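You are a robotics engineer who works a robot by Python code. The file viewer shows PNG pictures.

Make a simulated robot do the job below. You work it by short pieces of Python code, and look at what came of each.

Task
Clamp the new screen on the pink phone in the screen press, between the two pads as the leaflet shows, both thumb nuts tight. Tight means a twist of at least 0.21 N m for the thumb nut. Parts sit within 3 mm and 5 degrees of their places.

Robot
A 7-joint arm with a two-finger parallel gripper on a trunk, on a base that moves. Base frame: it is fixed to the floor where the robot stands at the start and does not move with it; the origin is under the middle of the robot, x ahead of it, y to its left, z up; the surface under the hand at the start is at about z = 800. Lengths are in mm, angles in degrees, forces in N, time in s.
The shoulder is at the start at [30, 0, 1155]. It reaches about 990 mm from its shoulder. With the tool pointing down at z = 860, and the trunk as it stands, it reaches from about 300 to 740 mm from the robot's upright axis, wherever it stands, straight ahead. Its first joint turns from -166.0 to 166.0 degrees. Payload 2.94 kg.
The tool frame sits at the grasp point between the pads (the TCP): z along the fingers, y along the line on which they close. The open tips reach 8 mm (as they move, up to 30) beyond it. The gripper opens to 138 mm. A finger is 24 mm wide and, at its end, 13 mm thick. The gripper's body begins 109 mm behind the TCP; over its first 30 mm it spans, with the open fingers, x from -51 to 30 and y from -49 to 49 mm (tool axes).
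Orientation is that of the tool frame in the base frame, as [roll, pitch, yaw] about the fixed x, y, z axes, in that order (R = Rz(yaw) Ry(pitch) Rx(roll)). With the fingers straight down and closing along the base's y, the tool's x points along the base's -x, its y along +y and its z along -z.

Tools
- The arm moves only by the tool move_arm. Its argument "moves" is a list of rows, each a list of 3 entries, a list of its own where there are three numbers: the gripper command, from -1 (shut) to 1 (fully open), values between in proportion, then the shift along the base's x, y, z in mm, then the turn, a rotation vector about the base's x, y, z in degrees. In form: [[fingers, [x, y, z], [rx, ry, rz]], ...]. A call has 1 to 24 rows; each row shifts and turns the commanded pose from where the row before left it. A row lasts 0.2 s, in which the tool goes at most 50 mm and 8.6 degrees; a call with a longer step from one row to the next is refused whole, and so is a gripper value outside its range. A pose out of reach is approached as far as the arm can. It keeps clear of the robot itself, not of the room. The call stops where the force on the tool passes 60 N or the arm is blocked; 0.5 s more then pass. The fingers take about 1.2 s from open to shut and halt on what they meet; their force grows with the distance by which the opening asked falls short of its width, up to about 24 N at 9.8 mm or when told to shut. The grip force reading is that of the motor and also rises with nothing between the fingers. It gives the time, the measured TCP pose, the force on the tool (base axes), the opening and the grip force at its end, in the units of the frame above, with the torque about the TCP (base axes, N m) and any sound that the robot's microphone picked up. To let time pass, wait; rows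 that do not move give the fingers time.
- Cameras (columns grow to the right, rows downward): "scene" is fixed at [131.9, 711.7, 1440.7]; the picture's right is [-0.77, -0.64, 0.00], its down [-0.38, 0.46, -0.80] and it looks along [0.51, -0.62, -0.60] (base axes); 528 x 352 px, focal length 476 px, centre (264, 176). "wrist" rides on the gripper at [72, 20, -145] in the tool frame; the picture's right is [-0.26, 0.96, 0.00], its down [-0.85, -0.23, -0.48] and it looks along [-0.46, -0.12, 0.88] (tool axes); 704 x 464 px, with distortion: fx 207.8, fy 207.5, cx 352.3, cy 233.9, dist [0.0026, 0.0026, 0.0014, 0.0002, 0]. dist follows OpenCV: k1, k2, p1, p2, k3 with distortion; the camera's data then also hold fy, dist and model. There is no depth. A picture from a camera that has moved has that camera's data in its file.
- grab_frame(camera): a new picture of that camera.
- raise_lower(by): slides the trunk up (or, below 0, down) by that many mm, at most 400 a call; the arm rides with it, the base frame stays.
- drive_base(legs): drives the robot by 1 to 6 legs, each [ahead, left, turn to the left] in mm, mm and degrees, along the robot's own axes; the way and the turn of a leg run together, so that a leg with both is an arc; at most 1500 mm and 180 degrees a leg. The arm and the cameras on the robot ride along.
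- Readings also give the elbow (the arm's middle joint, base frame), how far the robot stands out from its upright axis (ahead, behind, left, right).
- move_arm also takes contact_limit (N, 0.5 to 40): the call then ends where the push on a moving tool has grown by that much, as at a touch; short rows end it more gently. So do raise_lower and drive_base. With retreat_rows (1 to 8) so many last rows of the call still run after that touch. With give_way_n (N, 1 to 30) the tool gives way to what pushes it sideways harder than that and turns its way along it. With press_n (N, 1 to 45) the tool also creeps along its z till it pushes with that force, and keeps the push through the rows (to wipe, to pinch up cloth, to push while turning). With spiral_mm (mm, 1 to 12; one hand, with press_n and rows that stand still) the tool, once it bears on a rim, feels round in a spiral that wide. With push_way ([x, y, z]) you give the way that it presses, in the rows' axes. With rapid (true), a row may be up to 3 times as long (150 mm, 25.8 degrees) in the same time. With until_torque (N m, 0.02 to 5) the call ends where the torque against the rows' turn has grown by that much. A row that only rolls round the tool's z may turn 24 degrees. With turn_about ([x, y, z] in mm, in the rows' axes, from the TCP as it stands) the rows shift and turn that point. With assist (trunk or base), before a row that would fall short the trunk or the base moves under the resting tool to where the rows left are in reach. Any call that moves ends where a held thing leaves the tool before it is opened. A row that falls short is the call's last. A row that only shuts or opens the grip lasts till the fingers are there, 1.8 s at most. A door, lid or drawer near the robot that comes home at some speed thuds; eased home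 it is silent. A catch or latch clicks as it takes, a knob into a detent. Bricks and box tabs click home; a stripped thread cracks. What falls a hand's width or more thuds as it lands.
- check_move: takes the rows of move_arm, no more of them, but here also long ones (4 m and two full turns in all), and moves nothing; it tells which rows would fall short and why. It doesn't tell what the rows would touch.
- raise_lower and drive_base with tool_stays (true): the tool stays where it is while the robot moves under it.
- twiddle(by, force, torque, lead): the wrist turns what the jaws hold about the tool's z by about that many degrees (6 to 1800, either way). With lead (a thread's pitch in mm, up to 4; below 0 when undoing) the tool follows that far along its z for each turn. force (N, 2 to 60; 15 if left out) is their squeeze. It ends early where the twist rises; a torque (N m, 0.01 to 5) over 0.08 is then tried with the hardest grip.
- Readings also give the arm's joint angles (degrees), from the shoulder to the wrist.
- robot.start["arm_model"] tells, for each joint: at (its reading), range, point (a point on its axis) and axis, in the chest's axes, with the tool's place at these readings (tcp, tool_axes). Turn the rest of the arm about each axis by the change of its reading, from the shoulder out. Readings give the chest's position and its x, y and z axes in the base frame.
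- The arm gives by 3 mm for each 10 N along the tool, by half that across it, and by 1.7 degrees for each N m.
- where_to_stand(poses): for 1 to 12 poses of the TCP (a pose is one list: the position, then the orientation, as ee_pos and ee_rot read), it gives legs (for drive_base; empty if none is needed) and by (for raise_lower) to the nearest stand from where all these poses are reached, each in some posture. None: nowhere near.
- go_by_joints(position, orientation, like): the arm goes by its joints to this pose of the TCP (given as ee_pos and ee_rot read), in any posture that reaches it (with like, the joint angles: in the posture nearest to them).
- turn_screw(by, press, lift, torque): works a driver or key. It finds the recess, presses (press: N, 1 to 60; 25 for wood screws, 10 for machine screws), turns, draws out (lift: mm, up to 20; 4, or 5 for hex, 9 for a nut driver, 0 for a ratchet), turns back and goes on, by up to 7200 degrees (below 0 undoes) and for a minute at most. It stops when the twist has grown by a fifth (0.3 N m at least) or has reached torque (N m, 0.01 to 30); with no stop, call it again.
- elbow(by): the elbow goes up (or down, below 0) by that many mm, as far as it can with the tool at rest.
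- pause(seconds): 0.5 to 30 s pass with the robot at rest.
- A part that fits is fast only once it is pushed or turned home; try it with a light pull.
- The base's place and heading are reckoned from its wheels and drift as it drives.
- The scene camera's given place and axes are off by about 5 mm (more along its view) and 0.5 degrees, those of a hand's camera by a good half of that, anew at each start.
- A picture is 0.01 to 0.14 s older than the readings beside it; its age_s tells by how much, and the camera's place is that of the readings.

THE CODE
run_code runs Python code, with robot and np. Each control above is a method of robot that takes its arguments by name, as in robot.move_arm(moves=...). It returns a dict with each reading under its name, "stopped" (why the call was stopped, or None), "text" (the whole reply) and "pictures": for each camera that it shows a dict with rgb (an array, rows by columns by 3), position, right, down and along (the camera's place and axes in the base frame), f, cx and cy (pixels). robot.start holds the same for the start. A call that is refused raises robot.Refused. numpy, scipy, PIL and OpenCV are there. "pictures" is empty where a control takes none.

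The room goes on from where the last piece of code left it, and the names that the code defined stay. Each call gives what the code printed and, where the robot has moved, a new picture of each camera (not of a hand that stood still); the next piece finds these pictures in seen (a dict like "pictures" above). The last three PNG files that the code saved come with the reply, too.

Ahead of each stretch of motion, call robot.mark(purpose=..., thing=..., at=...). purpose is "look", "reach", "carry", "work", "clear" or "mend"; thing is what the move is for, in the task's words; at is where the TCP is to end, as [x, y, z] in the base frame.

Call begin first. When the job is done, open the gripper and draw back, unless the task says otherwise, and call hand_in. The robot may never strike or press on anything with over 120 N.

Request:
begin()

```text
The code runs in /workdir/runs/start0.
time_s: 0.0
ee_pos: [414.8, -126.3, 1076.6]
ee_rot: [-180.0, 0.0, 179.9]
wrist_force: [0.2, -0.7, 0.3]
wrist_torque: [-0.01, -0.02, 0.01]
grip_width: 138.0
grip_force: 0.1
joint angles: [22.0, 8.8, 4.2, 113.2, -0.8, 58.0, -17.5]
elbow: [111.3, -29.9, 1507.9]
trunk travel left (down, up): [-375.0, 79.0]
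robot x, y, heading: [0.9, 0.4, -0.4]
stands out: [465.0, 283.0, 283.0, 283.0]
chest position: [-0.1, 0.3, 1154.5]
chest axes: [[1.0, 0.0, 0.0], [0.0, 1.0, 0.0], [0.0, 0.0, 1.0]]
at 0 s; pictures: scene, wrist
```

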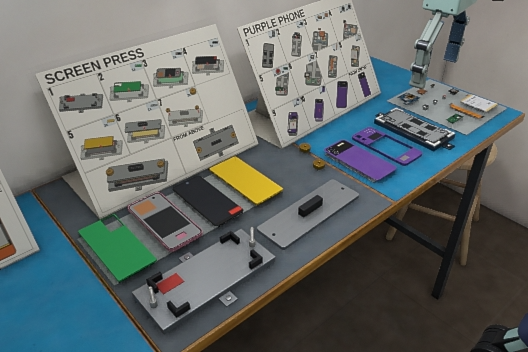

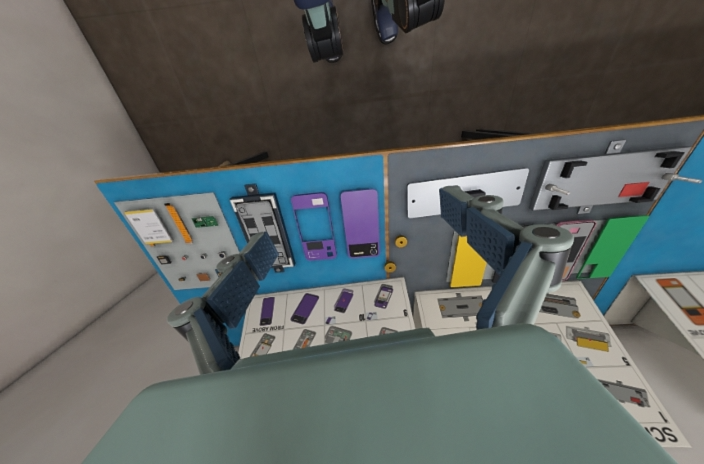

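```python
from PIL import Image
import cv2, json
print(robot.start.keys())
for k,v in robot.start['pictures'].items():
    print(k,{a:(b if a!='rgb' else b.shape) for a,b in v.items()})
print(robot.start['arm_model'])
def crop(rgb,box,s,name):
    im=Image.fromarray(rgb).crop(box); im=im.resize((im.width*s,im.height*s),Image.LANCZOS); im.save(name)
S=robot.start['pictures']['scene']['rgb']
crop(S,(30,20,270,220),6,'a.png')
crop(S,(60,130,380,345),5,'b.png')
W=robot.start['pictures']['wrist']['rgb']
crop(W,(380,110,704,464),4,'c.png')
```

```text
dict_keys(['stopped', 'text', 'time_s', 'ee_pos', 'ee_rot', 'wrist_force', 'wrist_torque', 'grip_width', 'grip_force', 'joint angles', 'elbow', 'trunk travel left (down, up)', 'robot x, y, heading', 'stands out', 'chest position', 'chest axes', 'pictures', 'arm_model'])
scene {'position': array([ 131.9,  711.7, 1440.7]), 'right': array([-0.7714, -0.6364,  0.    ]), 'down': array([-0.3804,  0.4611, -0.8016]), 'along': array([ 0.5101, -0.6184, -0.5978]), 'f': 475.6, 'cx': 264.0, 'cy': 176.0, 'age_s': 0.051, 'rgb': (352, 528, 3)}
wrist {'position': array([ 341.2, -107.8, 1223.5]), 'right': array([0.2612, 0.9653, 0.0016]), 'down': array([ 0.8485, -0.2303,  0.4765]), 'along': array([ 0.4604, -0.123 , -0.8792]), 'f': 207.8, 'cx': 352.3, 'cy': 233.9, 'fy': 207.5, 'dist': array([0.0026, 0.0026, 0.0014, 0.0002, 0.    ]), 'model': 'radial', 'age_s': 0.027, 'rgb': (464, 704, 3)}
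{'at': [22.01, 8.84, 4.18, 113.21, -0.77, 57.98, -17.47], 'range': [[-164.0, 164.0], [-84.0, 118.0], [-147.0, 147.0], [2.0, 147.0], [-164.0, 164.0], [-115.0, 115.0], [-172.0, 172.0]], 'point': [[30.0, 0.0, -140.0], [30.0, 0.0, 0.0], [45.4, -6.2, 106.7], [113.5, -31.1, 350.5], [221.2, -65.5, 320.1], [413.7, -126.1, 193.9], [413.7, -126.1, 123.9]], 'axis': [[0.0, 0.0, -1.0], [0.3748, 0.9271, 0.0], [0.1425, -0.0576, 0.9881], [0.3071, 0.9516, 0.0112], [0.8087, -0.2547, -0.5303], [0.3003, 0.9538, -0.0002], [-0.0001, -0.0002, -1.0]], 'slides': [False, False, False, False, False, False, False], 'tcp': [413.7, -126.1, -78.1], 'tool_axes': [[-1.0, 0.0002, 0.0001], [0.0002, 1.0, -0.0002], [-0.0001, -0.0002, -1.0]]}
at 0 s; pictures: a.png, b.png, c.png
```

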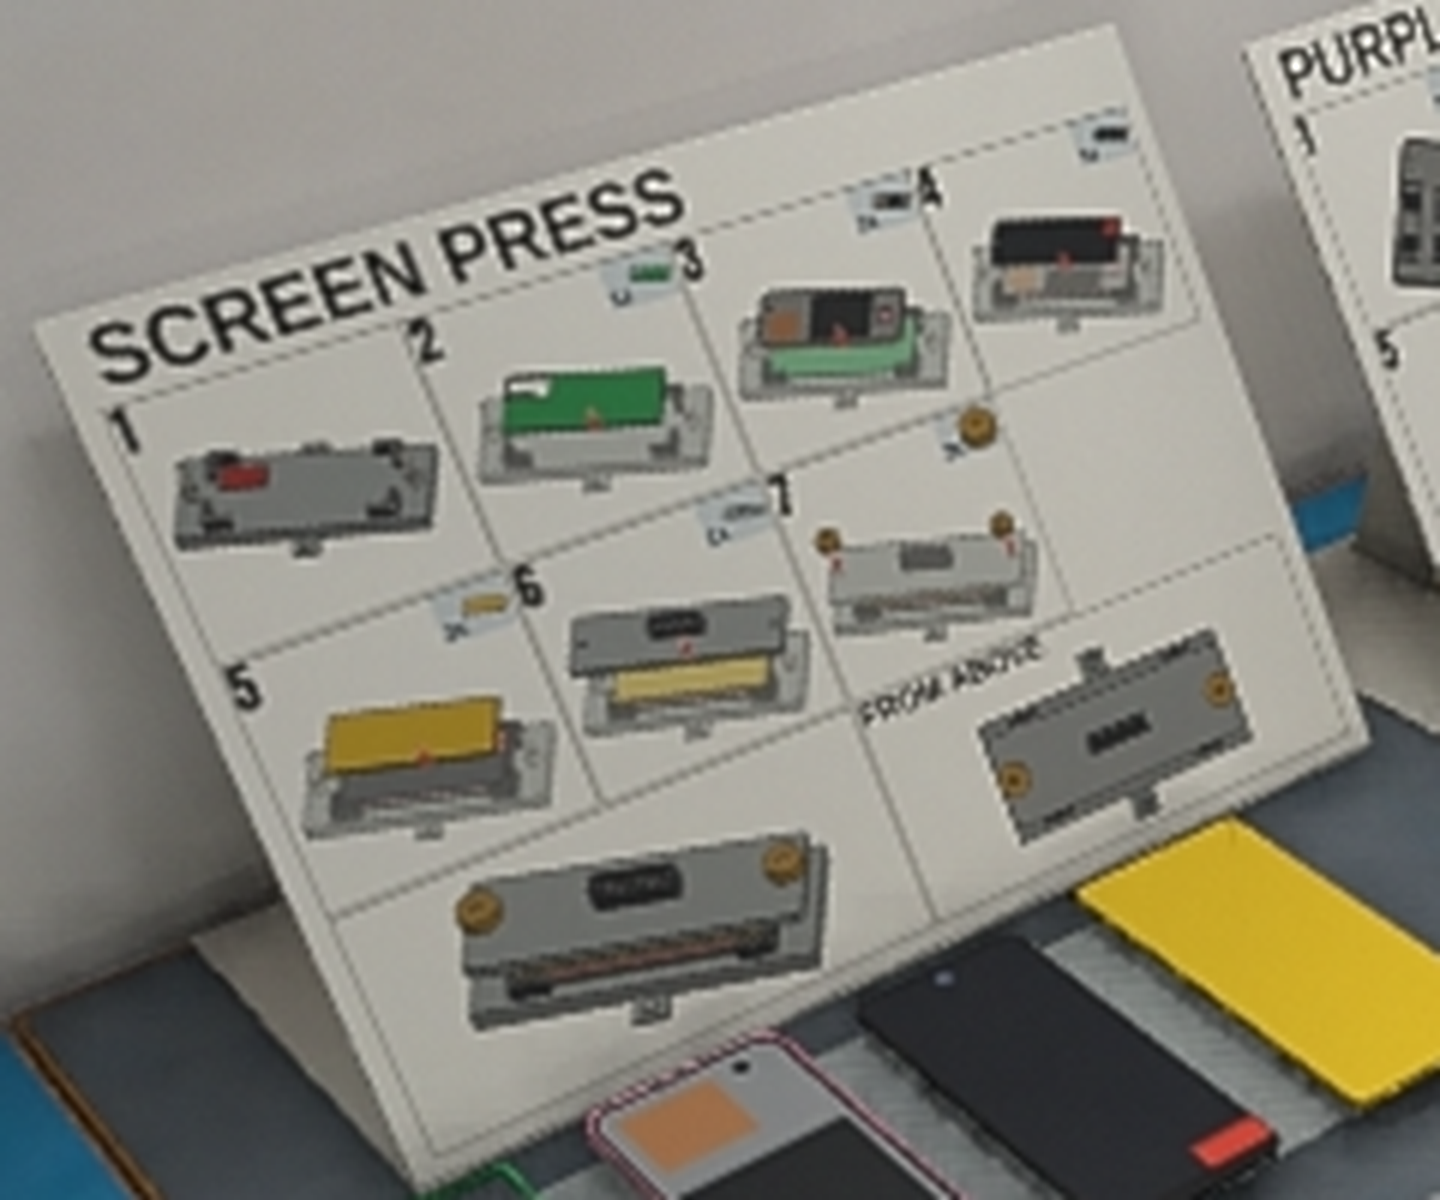

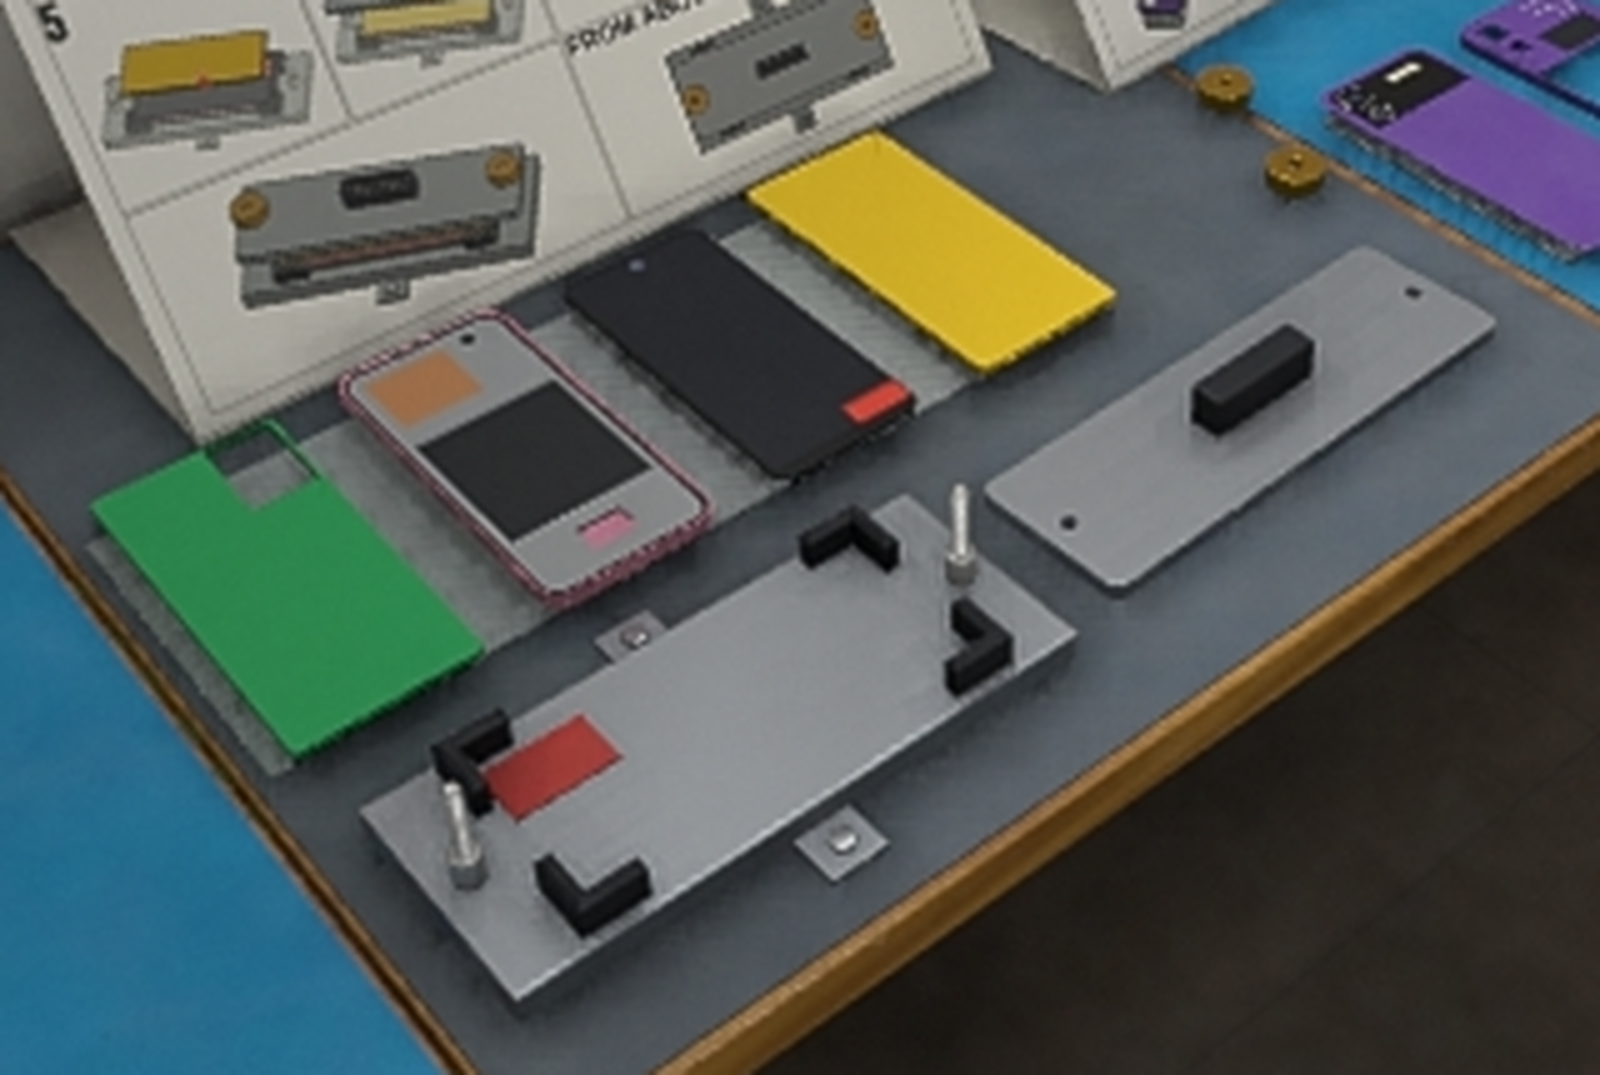

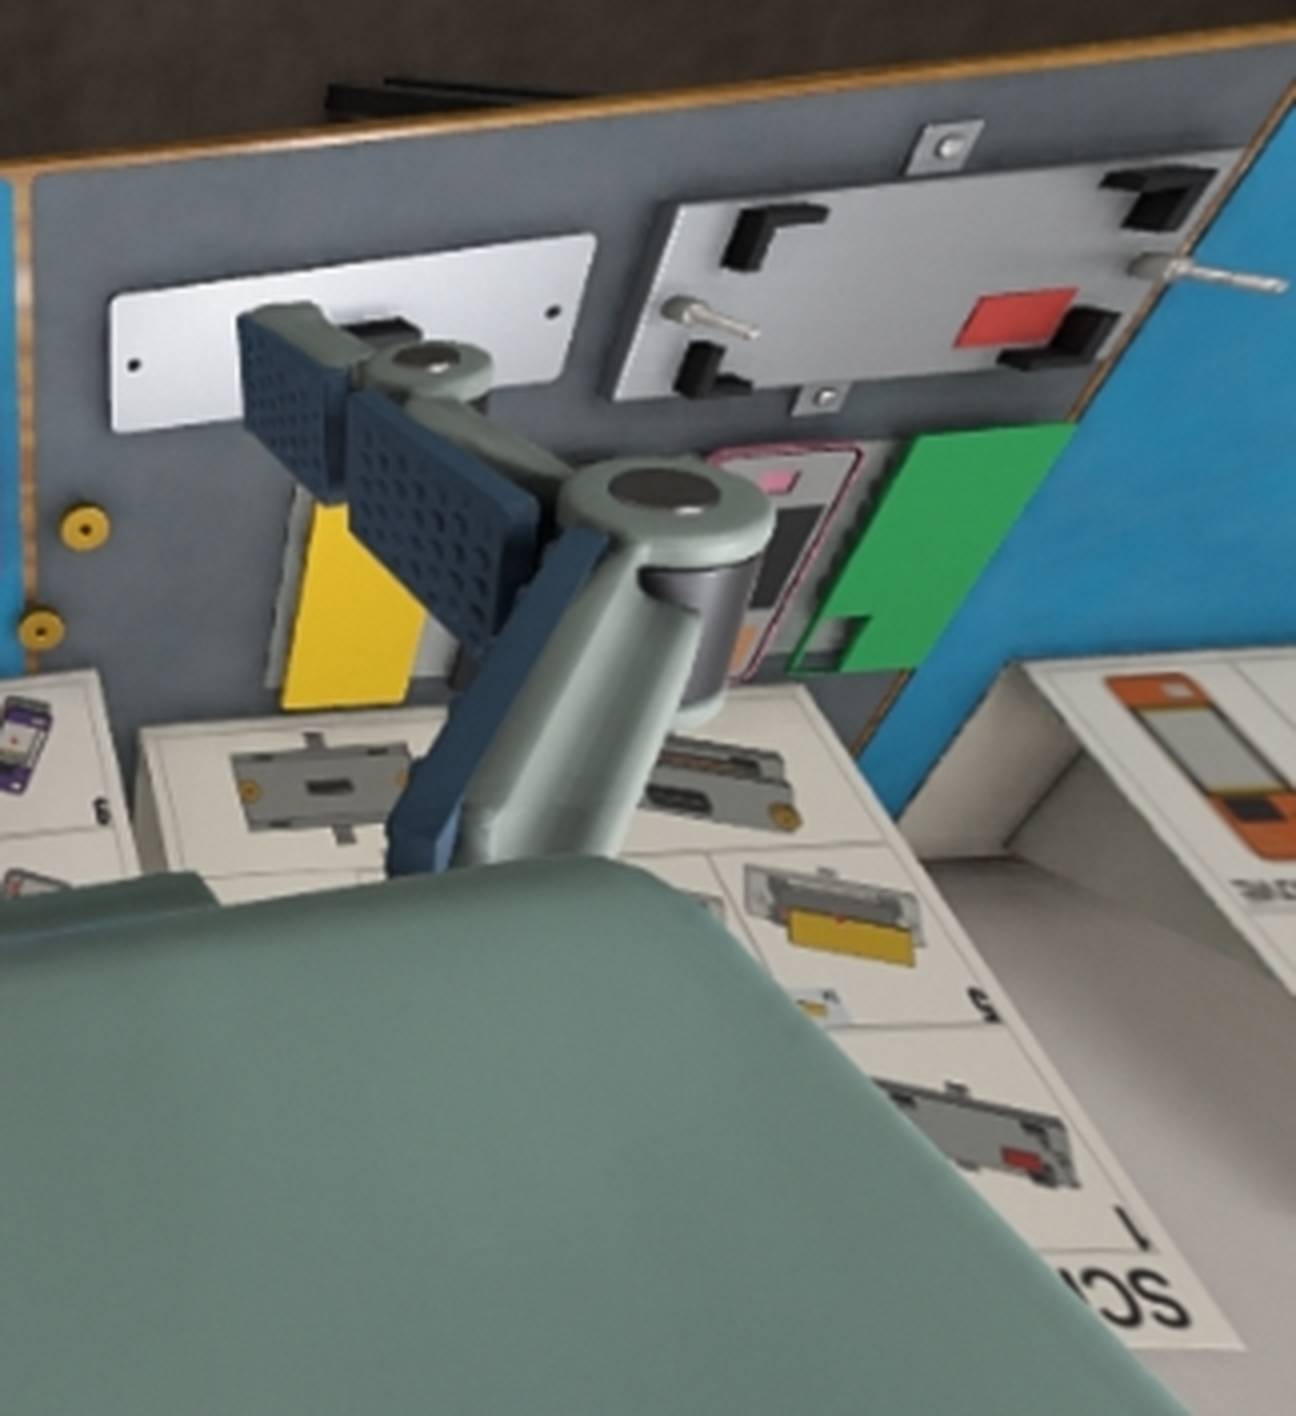

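```python
from scipy.spatial.transform import Rotation as Rot
def ray(c,u,v):
    if 'dist' in c:
        K=np.array([[c['f'],0,c['cx']],[0,c['fy'],c['cy']],[0,0,1]])
        x,y=cv2.undistortPoints(np.array([[[u,v]]],float),K,np.array(c['dist'],float))[0,0]
    else:
        x=(u-c['cx'])/c['f']; y=(v-c['cy'])/c['f']
    d=x*np.array(c['right'])+y*np.array(c['down'])+np.array(c['along'])
    return np.array(c['position'],float),d/np.linalg.norm(d)
def onz(c,u,v,z):
    o,d=ray(c,u,v); return o+d*(z-o[2])/d[2]
def proj(c,P):
    P=np.atleast_2d(np.array(P,float))-np.array(c['position'])
    Z=P@np.array(c['along']); x=P@np.array(c['right'])/Z; y=P@np.array(c['down'])/Z
    if 'dist' in c:
        k1,k2,p1,p2,k3=c['dist']; r2=x*x+y*y; g=1+k1*r2+k2*r2*r2+k3*r2**3
        x,y=x*g+2*p1*x*y+p2*(r2+2*x*x), y*g+p1*(r2+2*y*y)+2*p2*x*y
    return np.stack([c['cx']+c['f']*x,c['cy']+c.get('fy',c['f'])*y],1)
def tri(obs):
    A=np.zeros((3,3));b=np.zeros(3);R=[]
    for c,u,v in obs:
        o,d=ray(c,u,v);M=np.eye(3)-np.outer(d,d);A+=M;b+=M@o;R.append((o,M))
    p=np.linalg.solve(A,b)
    return p.round(1),[round(float(np.linalg.norm(M@(p-o))),1) for o,M in R]
s0=robot.start['pictures']['scene'];w0=robot.start['pictures']['wrist']
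fs=[robot.grab_frame(camera='scene') for i in range(6)]
print(fs[0].keys(), fs[0]['pictures'].keys())
A=np.array([f['pictures']['scene']['rgb'] for f in fs],float)
print(A.std(0).mean(), fs[-1].get('time_s'))
Sm=A.mean(0).round().astype(np.uint8)
def b(x,y): return (s0,60+x/5-.5,130+y/5-.5)
def c_(x,y): return (w0,380+x/4-.5,110+y/4-.5)
pts={'nutA':(b(1296,162),c_(85,528)),'nutB':(b(1225,80),c_(41,631)),
'holeR':(b(1413,292),c_(133,365)),'holeL':(b(1068,522),c_(553,312)),
'studRtop':(b(961,487),c_(757,332)),'studLtop':(b(451,787),c_(1283,286)),
'tabN':(b(842,838),c_(949,146)),'tabF':(b(636,635),c_(825,396)),
'baseNR':(b(1077,632),c_(678,204)),'baseFR':(b(906,494),c_(613,399)),
'gFR':(b(273,420),c_(790,673)),'gNR':(b(484,652),c_(918,436)),'gNL':(b(297,753),c_(1078,424)),'gFL':(b(92,505),c_(917,667)),
'yFR':(b(875,131),c_(281,708)),'yFL':(b(748,191),c_(406,703)),
'red1':(b(580,714),c_(955,347)),'red2':(b(622,756),c_(976,296)),'red3':(b(521,820),c_(1076,289))}
for k,v in pts.items(): print(k,tri(v))
crop(Sm,(55,55,235,125),9,'a.png')
crop(Sm,(70,95,245,200),9,'b.png')
```

```text
dict_keys(['stopped', 'text', 'taken', 'pictures']) dict_keys(['scene'])
0.663369183979233 None
nutA (array([606.7, -62.8, 810.1]), [0.4, 0.4])
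nutB (array([ 674.2, -100.6,  808.5]), [0.1, 0.1])
holeR (array([517.6, -22.1, 803.3]), [0.1, 0.1])
holeL (array([543. , 186.8, 805.6]), [0.9, 0.9])
studRtop (array([551.4, 239.2, 856.8]), [1.2, 1.2])
studLtop (array([585.8, 445. , 857.1]), [2.1, 2.1])
tabN (array([507.4, 352.6, 804.9]), [1.3, 1.3])
tabF (array([629.8, 331.7, 803.5]), [1.4, 1.4])
baseNR (array([500.9, 234. , 811.1]), [0.5, 0.5])
baseFR (array([598.3, 218.4, 810.6]), [1.2, 1.2])
gFR (array([823.1, 347.8, 811.8]), [2.1, 2.1])
gNR (array([661.5, 376. , 810.7]), [2.5, 2.5])
gNL (array([672.5, 448.8, 813.6]), [2.7, 2.7])
gFL (array([837.2, 421.7, 811.1]), [2.6, 2.6])
yFR (array([776.4,  40.1, 808.8]), [0.5, 0.5])
yFL (array([785.9, 116. , 813.3]), [2.1, 2.1])
red1 (array([609.8, 375.8, 813.7]), [1.8, 1.8])
red2 (array([584.8, 378.9, 812.4]), [1.2, 1.2])
red3 (array([590.7, 419.7, 814.2]), [2.6, 2.6])
at 0 s; pictures: a.png, b.png
```

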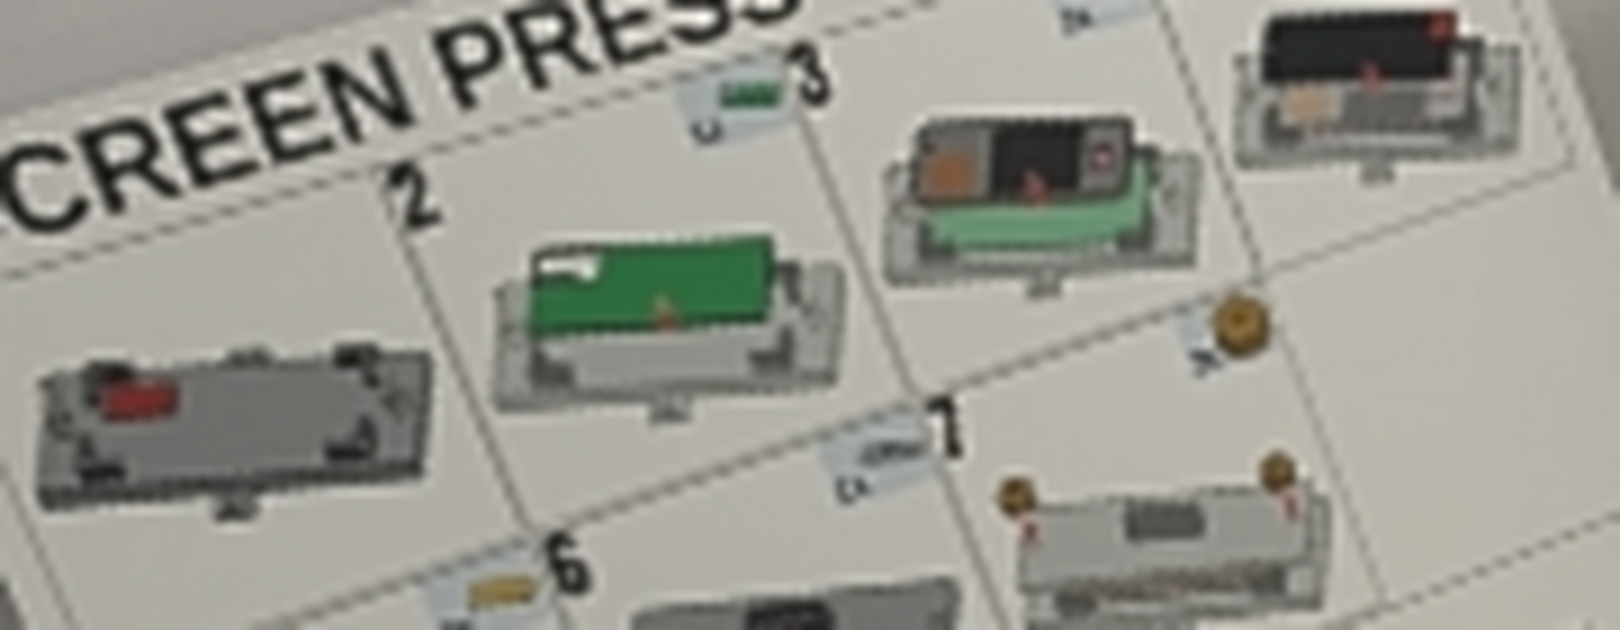

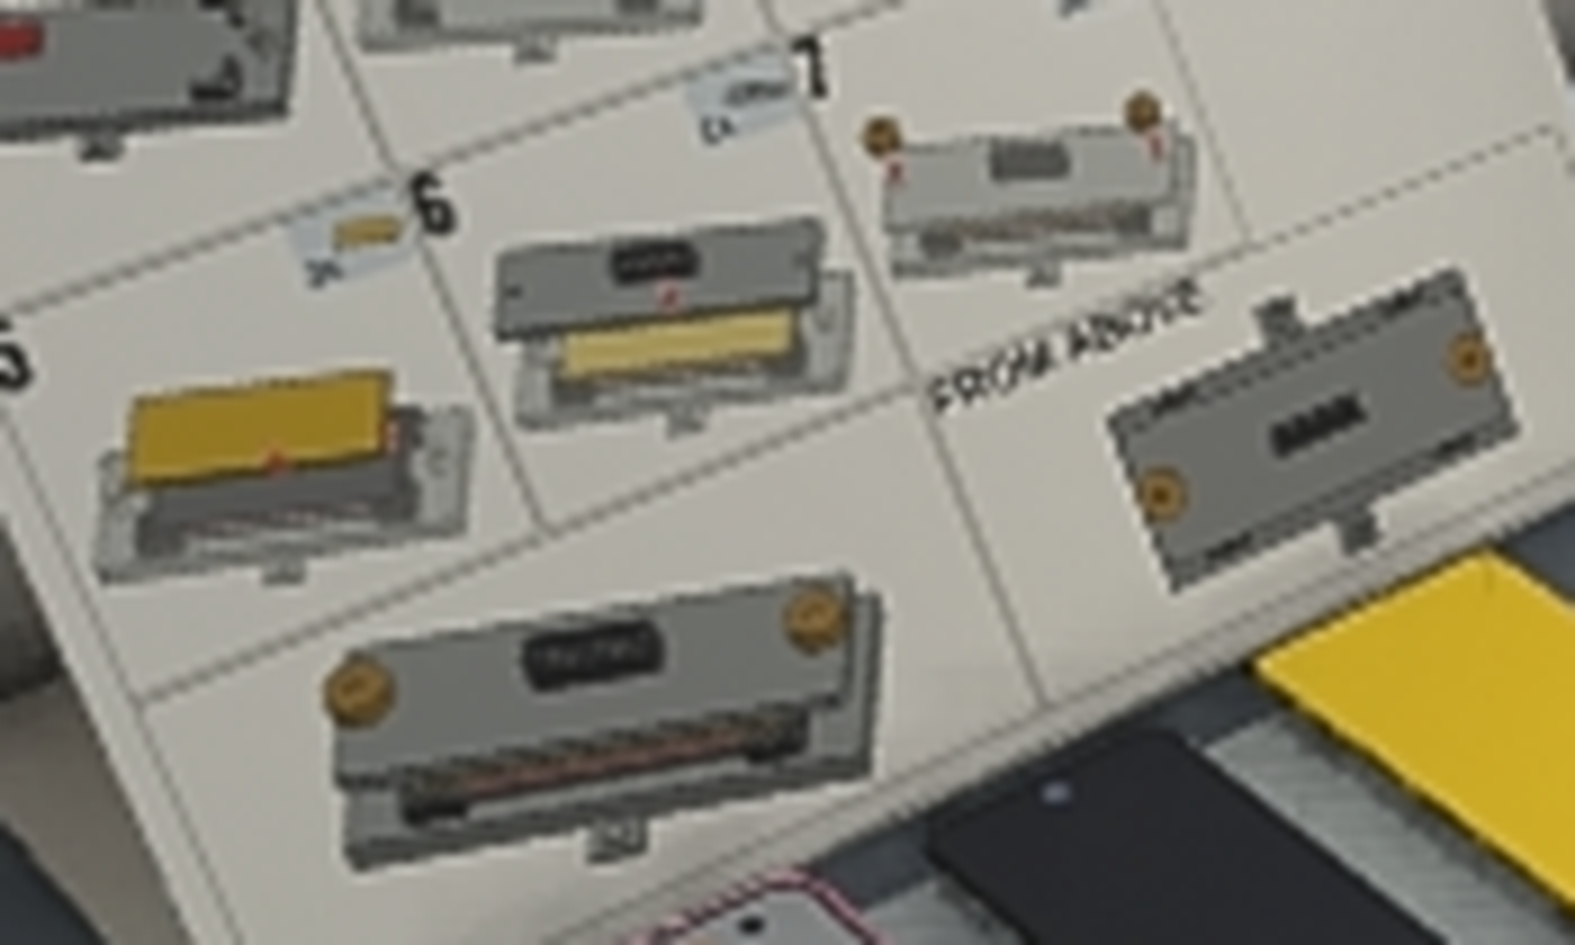

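```python
def ortho(c,z,x0,x1,y0,y1,s=3,name=None,rgb=None,grid=50):
    # top view: up=+x, left=+y
    xs=x1-(np.arange(int((x1-x0)*s))+.5)/s; ys=y1-(np.arange(int((y1-y0)*s))+.5)/s
    X,Y=np.meshgrid(xs,ys,indexing='ij')
    uv=proj(c,np.stack([X.ravel(),Y.ravel(),np.full(X.size,z)],1)).reshape(*X.shape,2).astype(np.float32)
    im=cv2.remap(c['rgb'] if rgb is None else rgb,uv[...,0],uv[...,1],cv2.INTER_CUBIC)
    if grid:
        for x in range(int(np.ceil(x0/grid)*grid),int(x1),grid):
            r=int((x1-x)*s); cv2.line(im,(0,r),(im.shape[1],r),(255,255,255),1); cv2.putText(im,str(x),(2,r-2),0,.5,(255,255,0),1)
        for y in range(int(np.ceil(y0/grid)*grid),int(y1),grid):
            q=int((y1-y)*s); cv2.line(im,(q,0),(q,im.shape[0]),(255,255,255),1); cv2.putText(im,str(y),(q+2,14),0,.5,(255,255,0),1)
    if name: Image.fromarray(im).save(name)
    return im
ortho(s0,810,380,900,-200,550,2,'a.png',Sm)
print('leg feet',onz(s0,437,298,0),onz(s0,465,265,0))
print('leaflet bottom',onz(s0,99,218,800),onz(s0,258,144,800))
print(tri([(s0,30+35/6-.5,20+320/6-.5),c_(1243,1347)]))
poses=[[748,398,835,180,0,170],[700,90,835,180,0,170],[568,342,840,180,0,-100],[530,82,840,180,0,-100],[674,-100,830,180,0,170],[586,445,870,180,0,-100],[551,239,870,180,0,-100]]
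print(robot.where_to_stand(poses=poses)['text'])
crop(Sm,(60,190,220,300),9,'b.png')
crop(Sm,(240,120,380,260),9,'c.png')
```

```text
leg feet [ 368.46400289 -600.22288813    0.        ] [ 349.41528609 -831.62137462    0.        ]
leaflet bottom [844.98910722 369.69303786 800.        ] [774.43860758 -43.89528807 800.        ]
(array([ 997.8,  341. , 1062.2]), [2.3, 2.3])
legs: [[225.0, 150.0, 0.0]]
by: 0.0
at 0 s; pictures: scene, wrist, a.png, b.png, c.png
```

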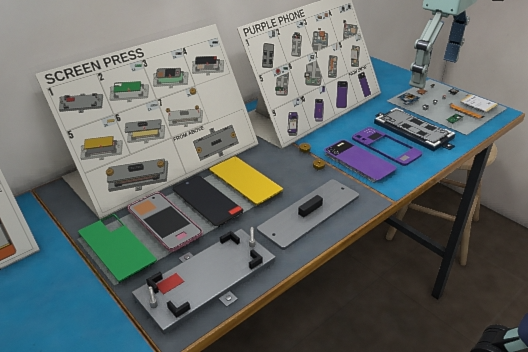

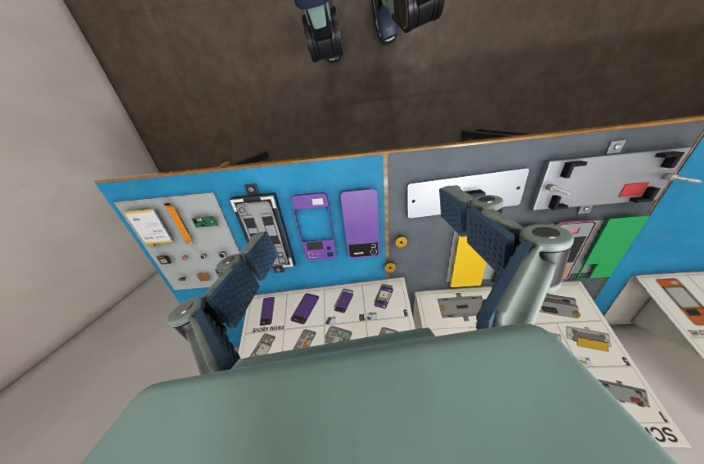

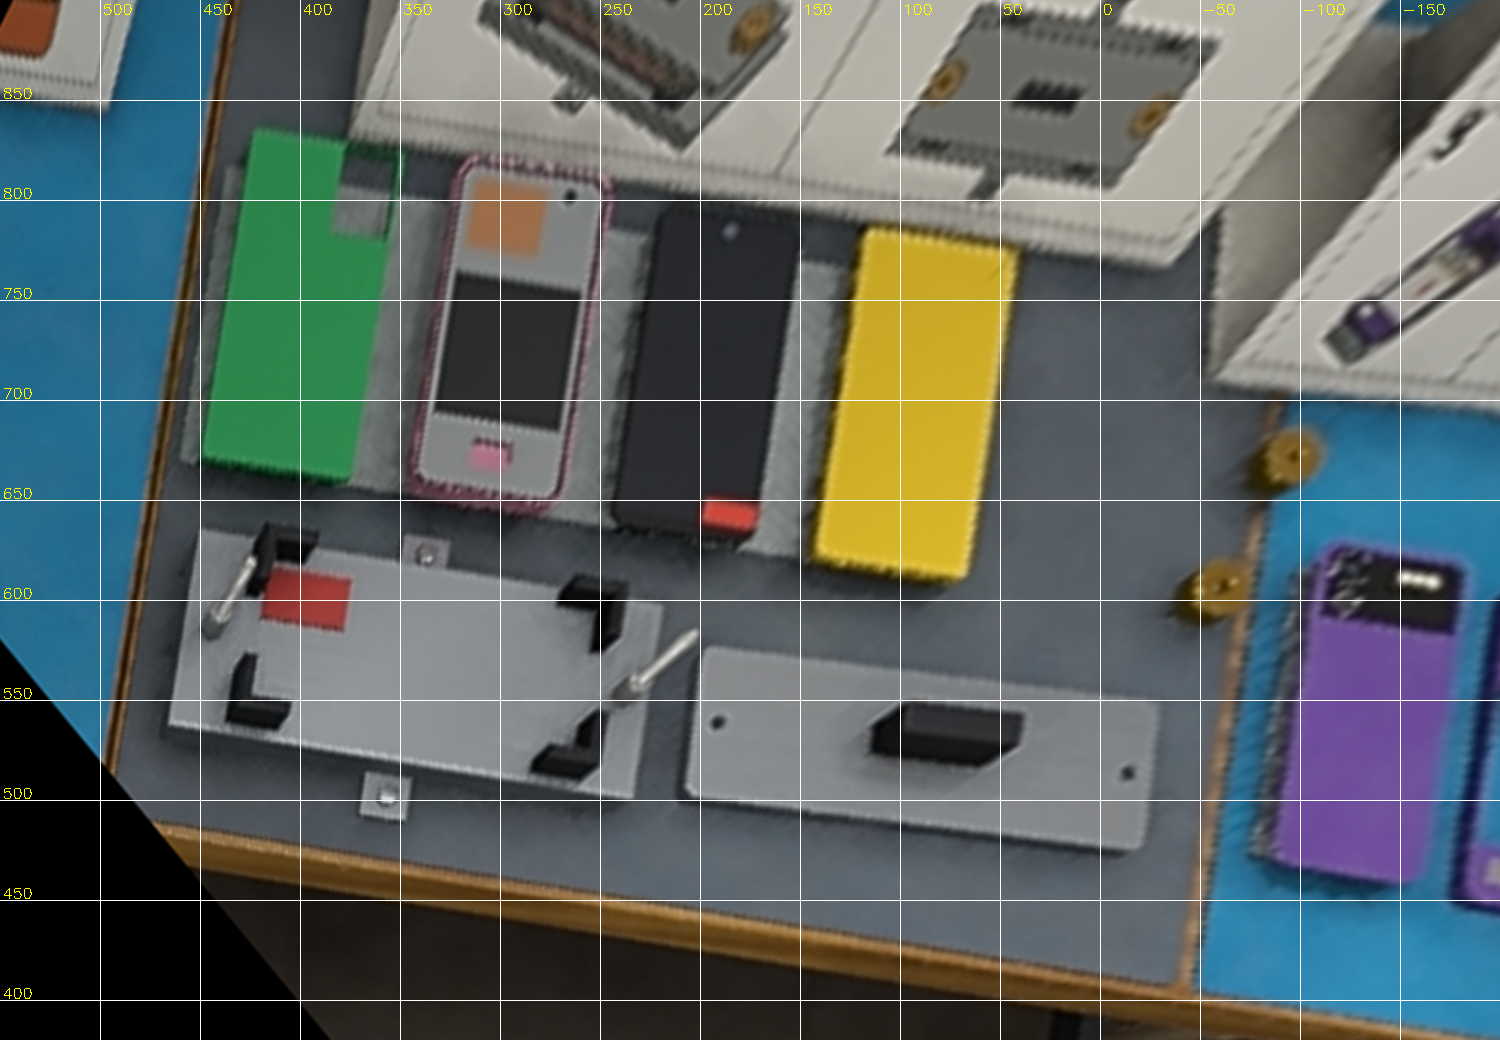

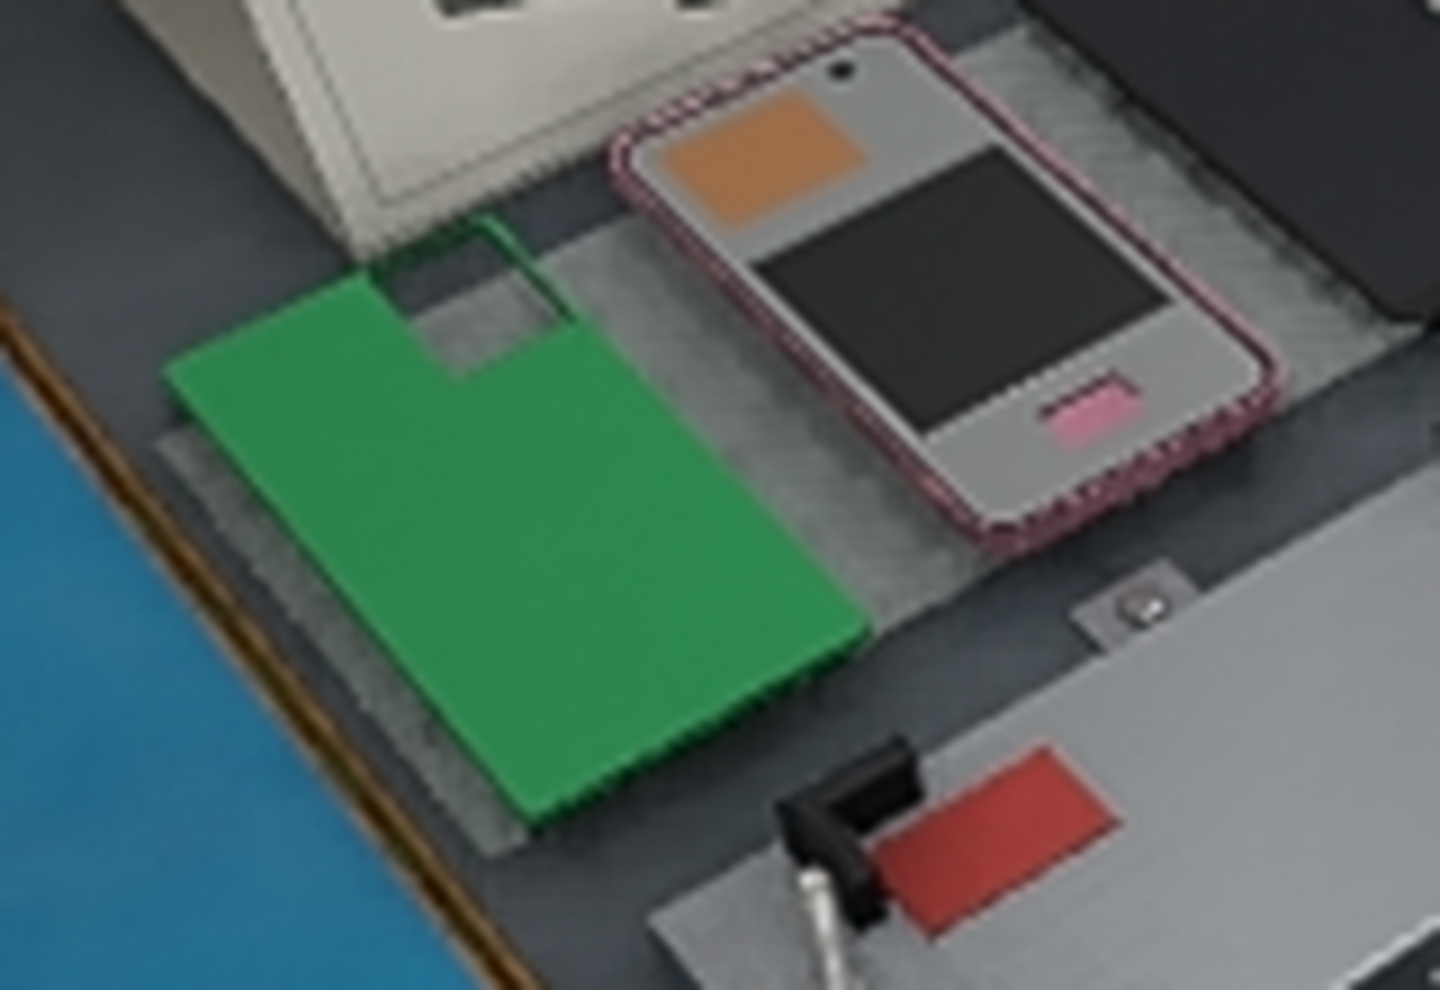

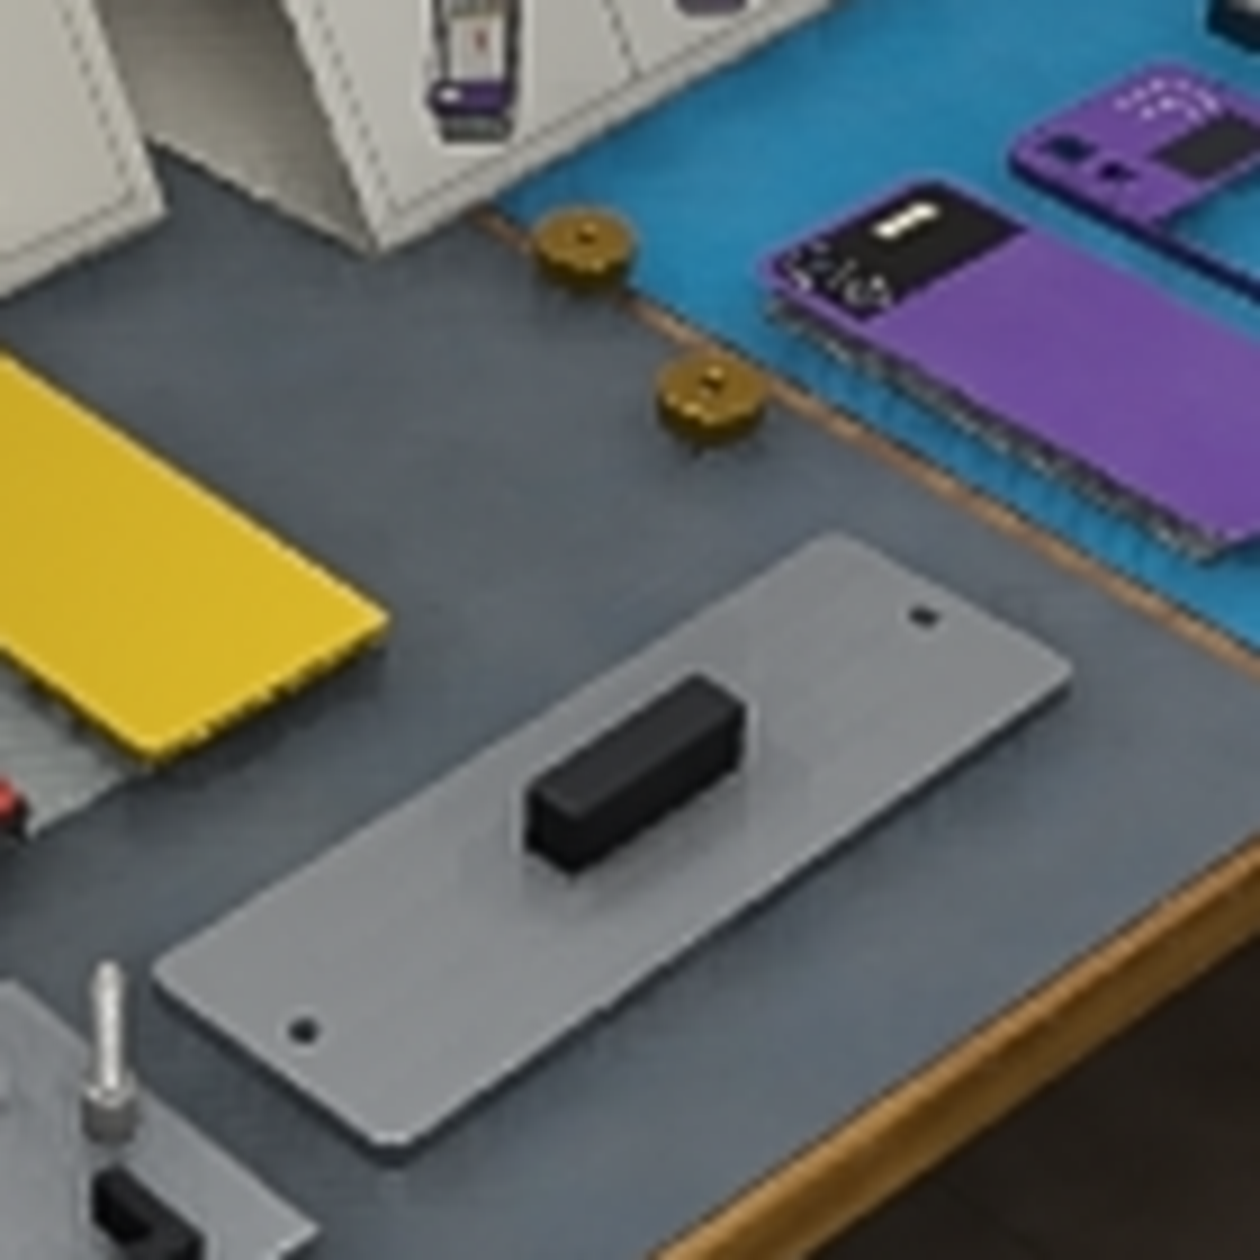

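```python
robot.mark(purpose="reach",thing="green pad",at=[555,74,1077])
r=robot.drive_base(legs=[[140,200,0]])
print(r['text'])
w1=r['pictures']['wrist'] if r['pictures'] else robot.grab_frame(camera='wrist')['pictures']['wrist']
crop(w1['rgb'],(250,110,704,380),4,'a.png')
```

```text
time_s: 2.5
ee_pos: [552.1, 73.0, 1076.1]
ee_rot: [179.9, 0.0, -179.9]
wrist_force: [-0.7, -0.1, 0.1]
wrist_torque: [0.01, 0.02, -0.02]
grip_width: 138.0
grip_force: 0.2
joint angles: [22.0, 8.9, 4.2, 113.2, -0.8, 58.0, -17.4]
elbow: [251.0, 168.0, 1504.4]
trunk travel left (down, up): [-375.0, 79.0]
robot x, y, heading: [136.5, 197.1, 0.3]
stands out: [465.0, 283.0, 283.0, 283.0]
chest position: [138.5, 197.2, 1154.6]
chest axes: [[1.0, 0.0042, 0.0001], [-0.0042, 1.0, 0.0001], [-0.0001, -0.0001, 1.0]]
at 3 s; pictures: scene, wrist, a.png
```

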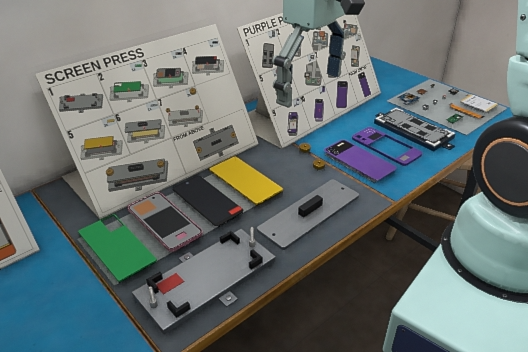

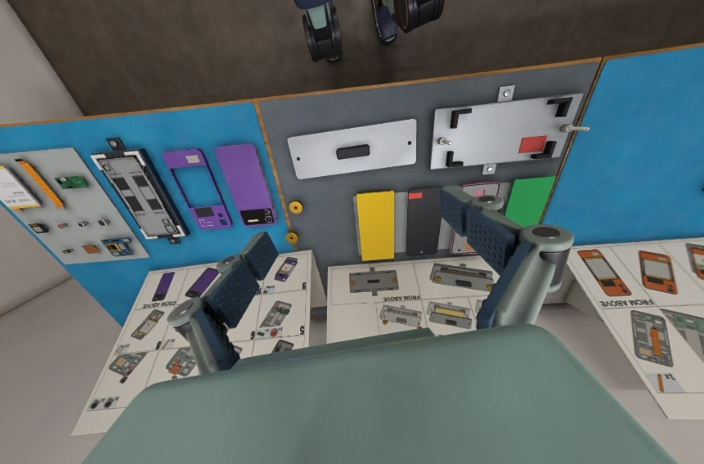

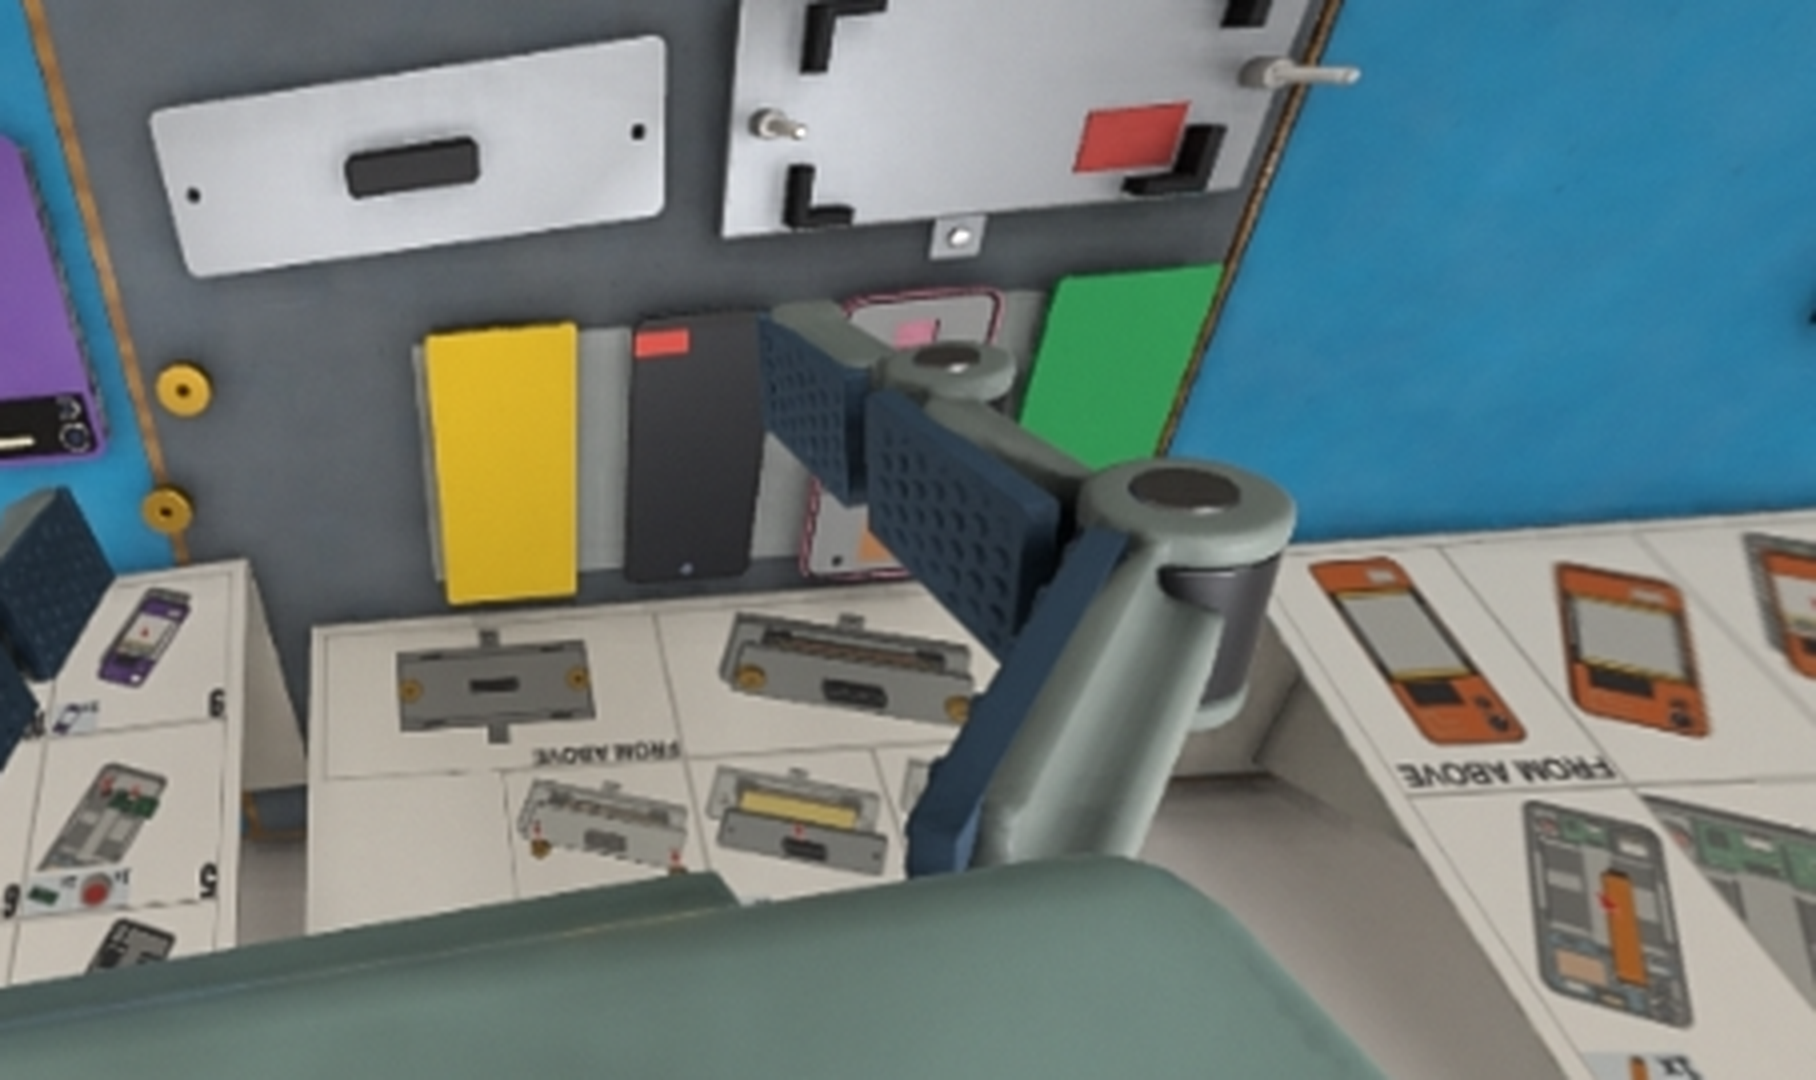

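```python
def Rof(rot): return Rot.from_euler('xyz',rot,degrees=True)
def Rdown(yaw): return Rof([180,0,yaw])
def G(w): return float(np.clip(2*w/138-1,-1,1))
ST={'r':r,'g':1.0}
PICS=[]
def upd(r,show=True):
    ST['r']=r
    if show: print({k:r.get(k) for k in ['time_s','stopped','ee_pos','ee_rot','wrist_force','wrist_torque','grip_width','grip_force','joint angles']})
    return r
def snap(tag):
    c=robot.grab_frame(camera='wrist')['pictures']['wrist']; c=dict(c)
    c['ee_pos']=np.array(ST['r']['ee_pos']);c['ee_rot']=np.array(ST['r']['ee_rot']);c['w']=ST['r']['grip_width'];c['tag']=tag
    PICS.append(c); return c
def rows_to(p0,R0,p1,R1,g0,g1,step=45,astep=8.0,n=None):
    d=np.array(p1,float)-p0; rv=(R1*R0.inv()).as_rotvec(degrees=True)
    if n is None: n=max(1,int(np.ceil(np.linalg.norm(d)/step)),int(np.ceil(np.linalg.norm(rv)/astep)))
    return [[float(g0+(g1-g0)*(i+1)/n),(d/n).tolist(),(rv/n).tolist()] for i in range(n)]
def cur(): return np.array(ST['r']['ee_pos'],float),Rof(ST['r']['ee_rot'])
def go(wps,step=45,**kw):
    p,R=cur(); g=ST['g']; rows=[]
    for wp in wps:
        p1,R1,g1=wp[:3]; st=wp[3] if len(wp)>3 else step
        if not isinstance(R1,Rot): R1=R if R1 is None else Rdown(R1)
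        if g1 is None: g1=g
        rows+=rows_to(p,R,p1,R1,g,g1,st); p,R,g=np.array(p1,float),R1,g1
    ST['g']=g
    return upd(robot.move_arm(moves=rows,**kw))
w1=snap('w1')
robot.mark(purpose="reach",thing="green pad",at=[742,398,835])
r=go([([655,262,965],174,G(100))])
w2=snap('w2')
print(w2['position'])
crop(w2['rgb'],(180,0,560,300),4,'a.png')
```

```text
{'time_s': 4.3, 'stopped': None, 'ee_pos': [654.5, 263.7, 964.8], 'ee_rot': [-179.9, 0.0, 173.9], 'wrist_force': [-0.1, 0.5, 1.0], 'wrist_torque': [-0.01, 0.0, -0.01], 'grip_width': 100.6, 'grip_force': 0.0, 'joint angles': [-1.0, 30.5, 8.2, 102.3, -5.9, 47.7, 18.4]}
[ 586.9  290.8 1111. ]
at 4 s; pictures: scene, wrist, a.png
```

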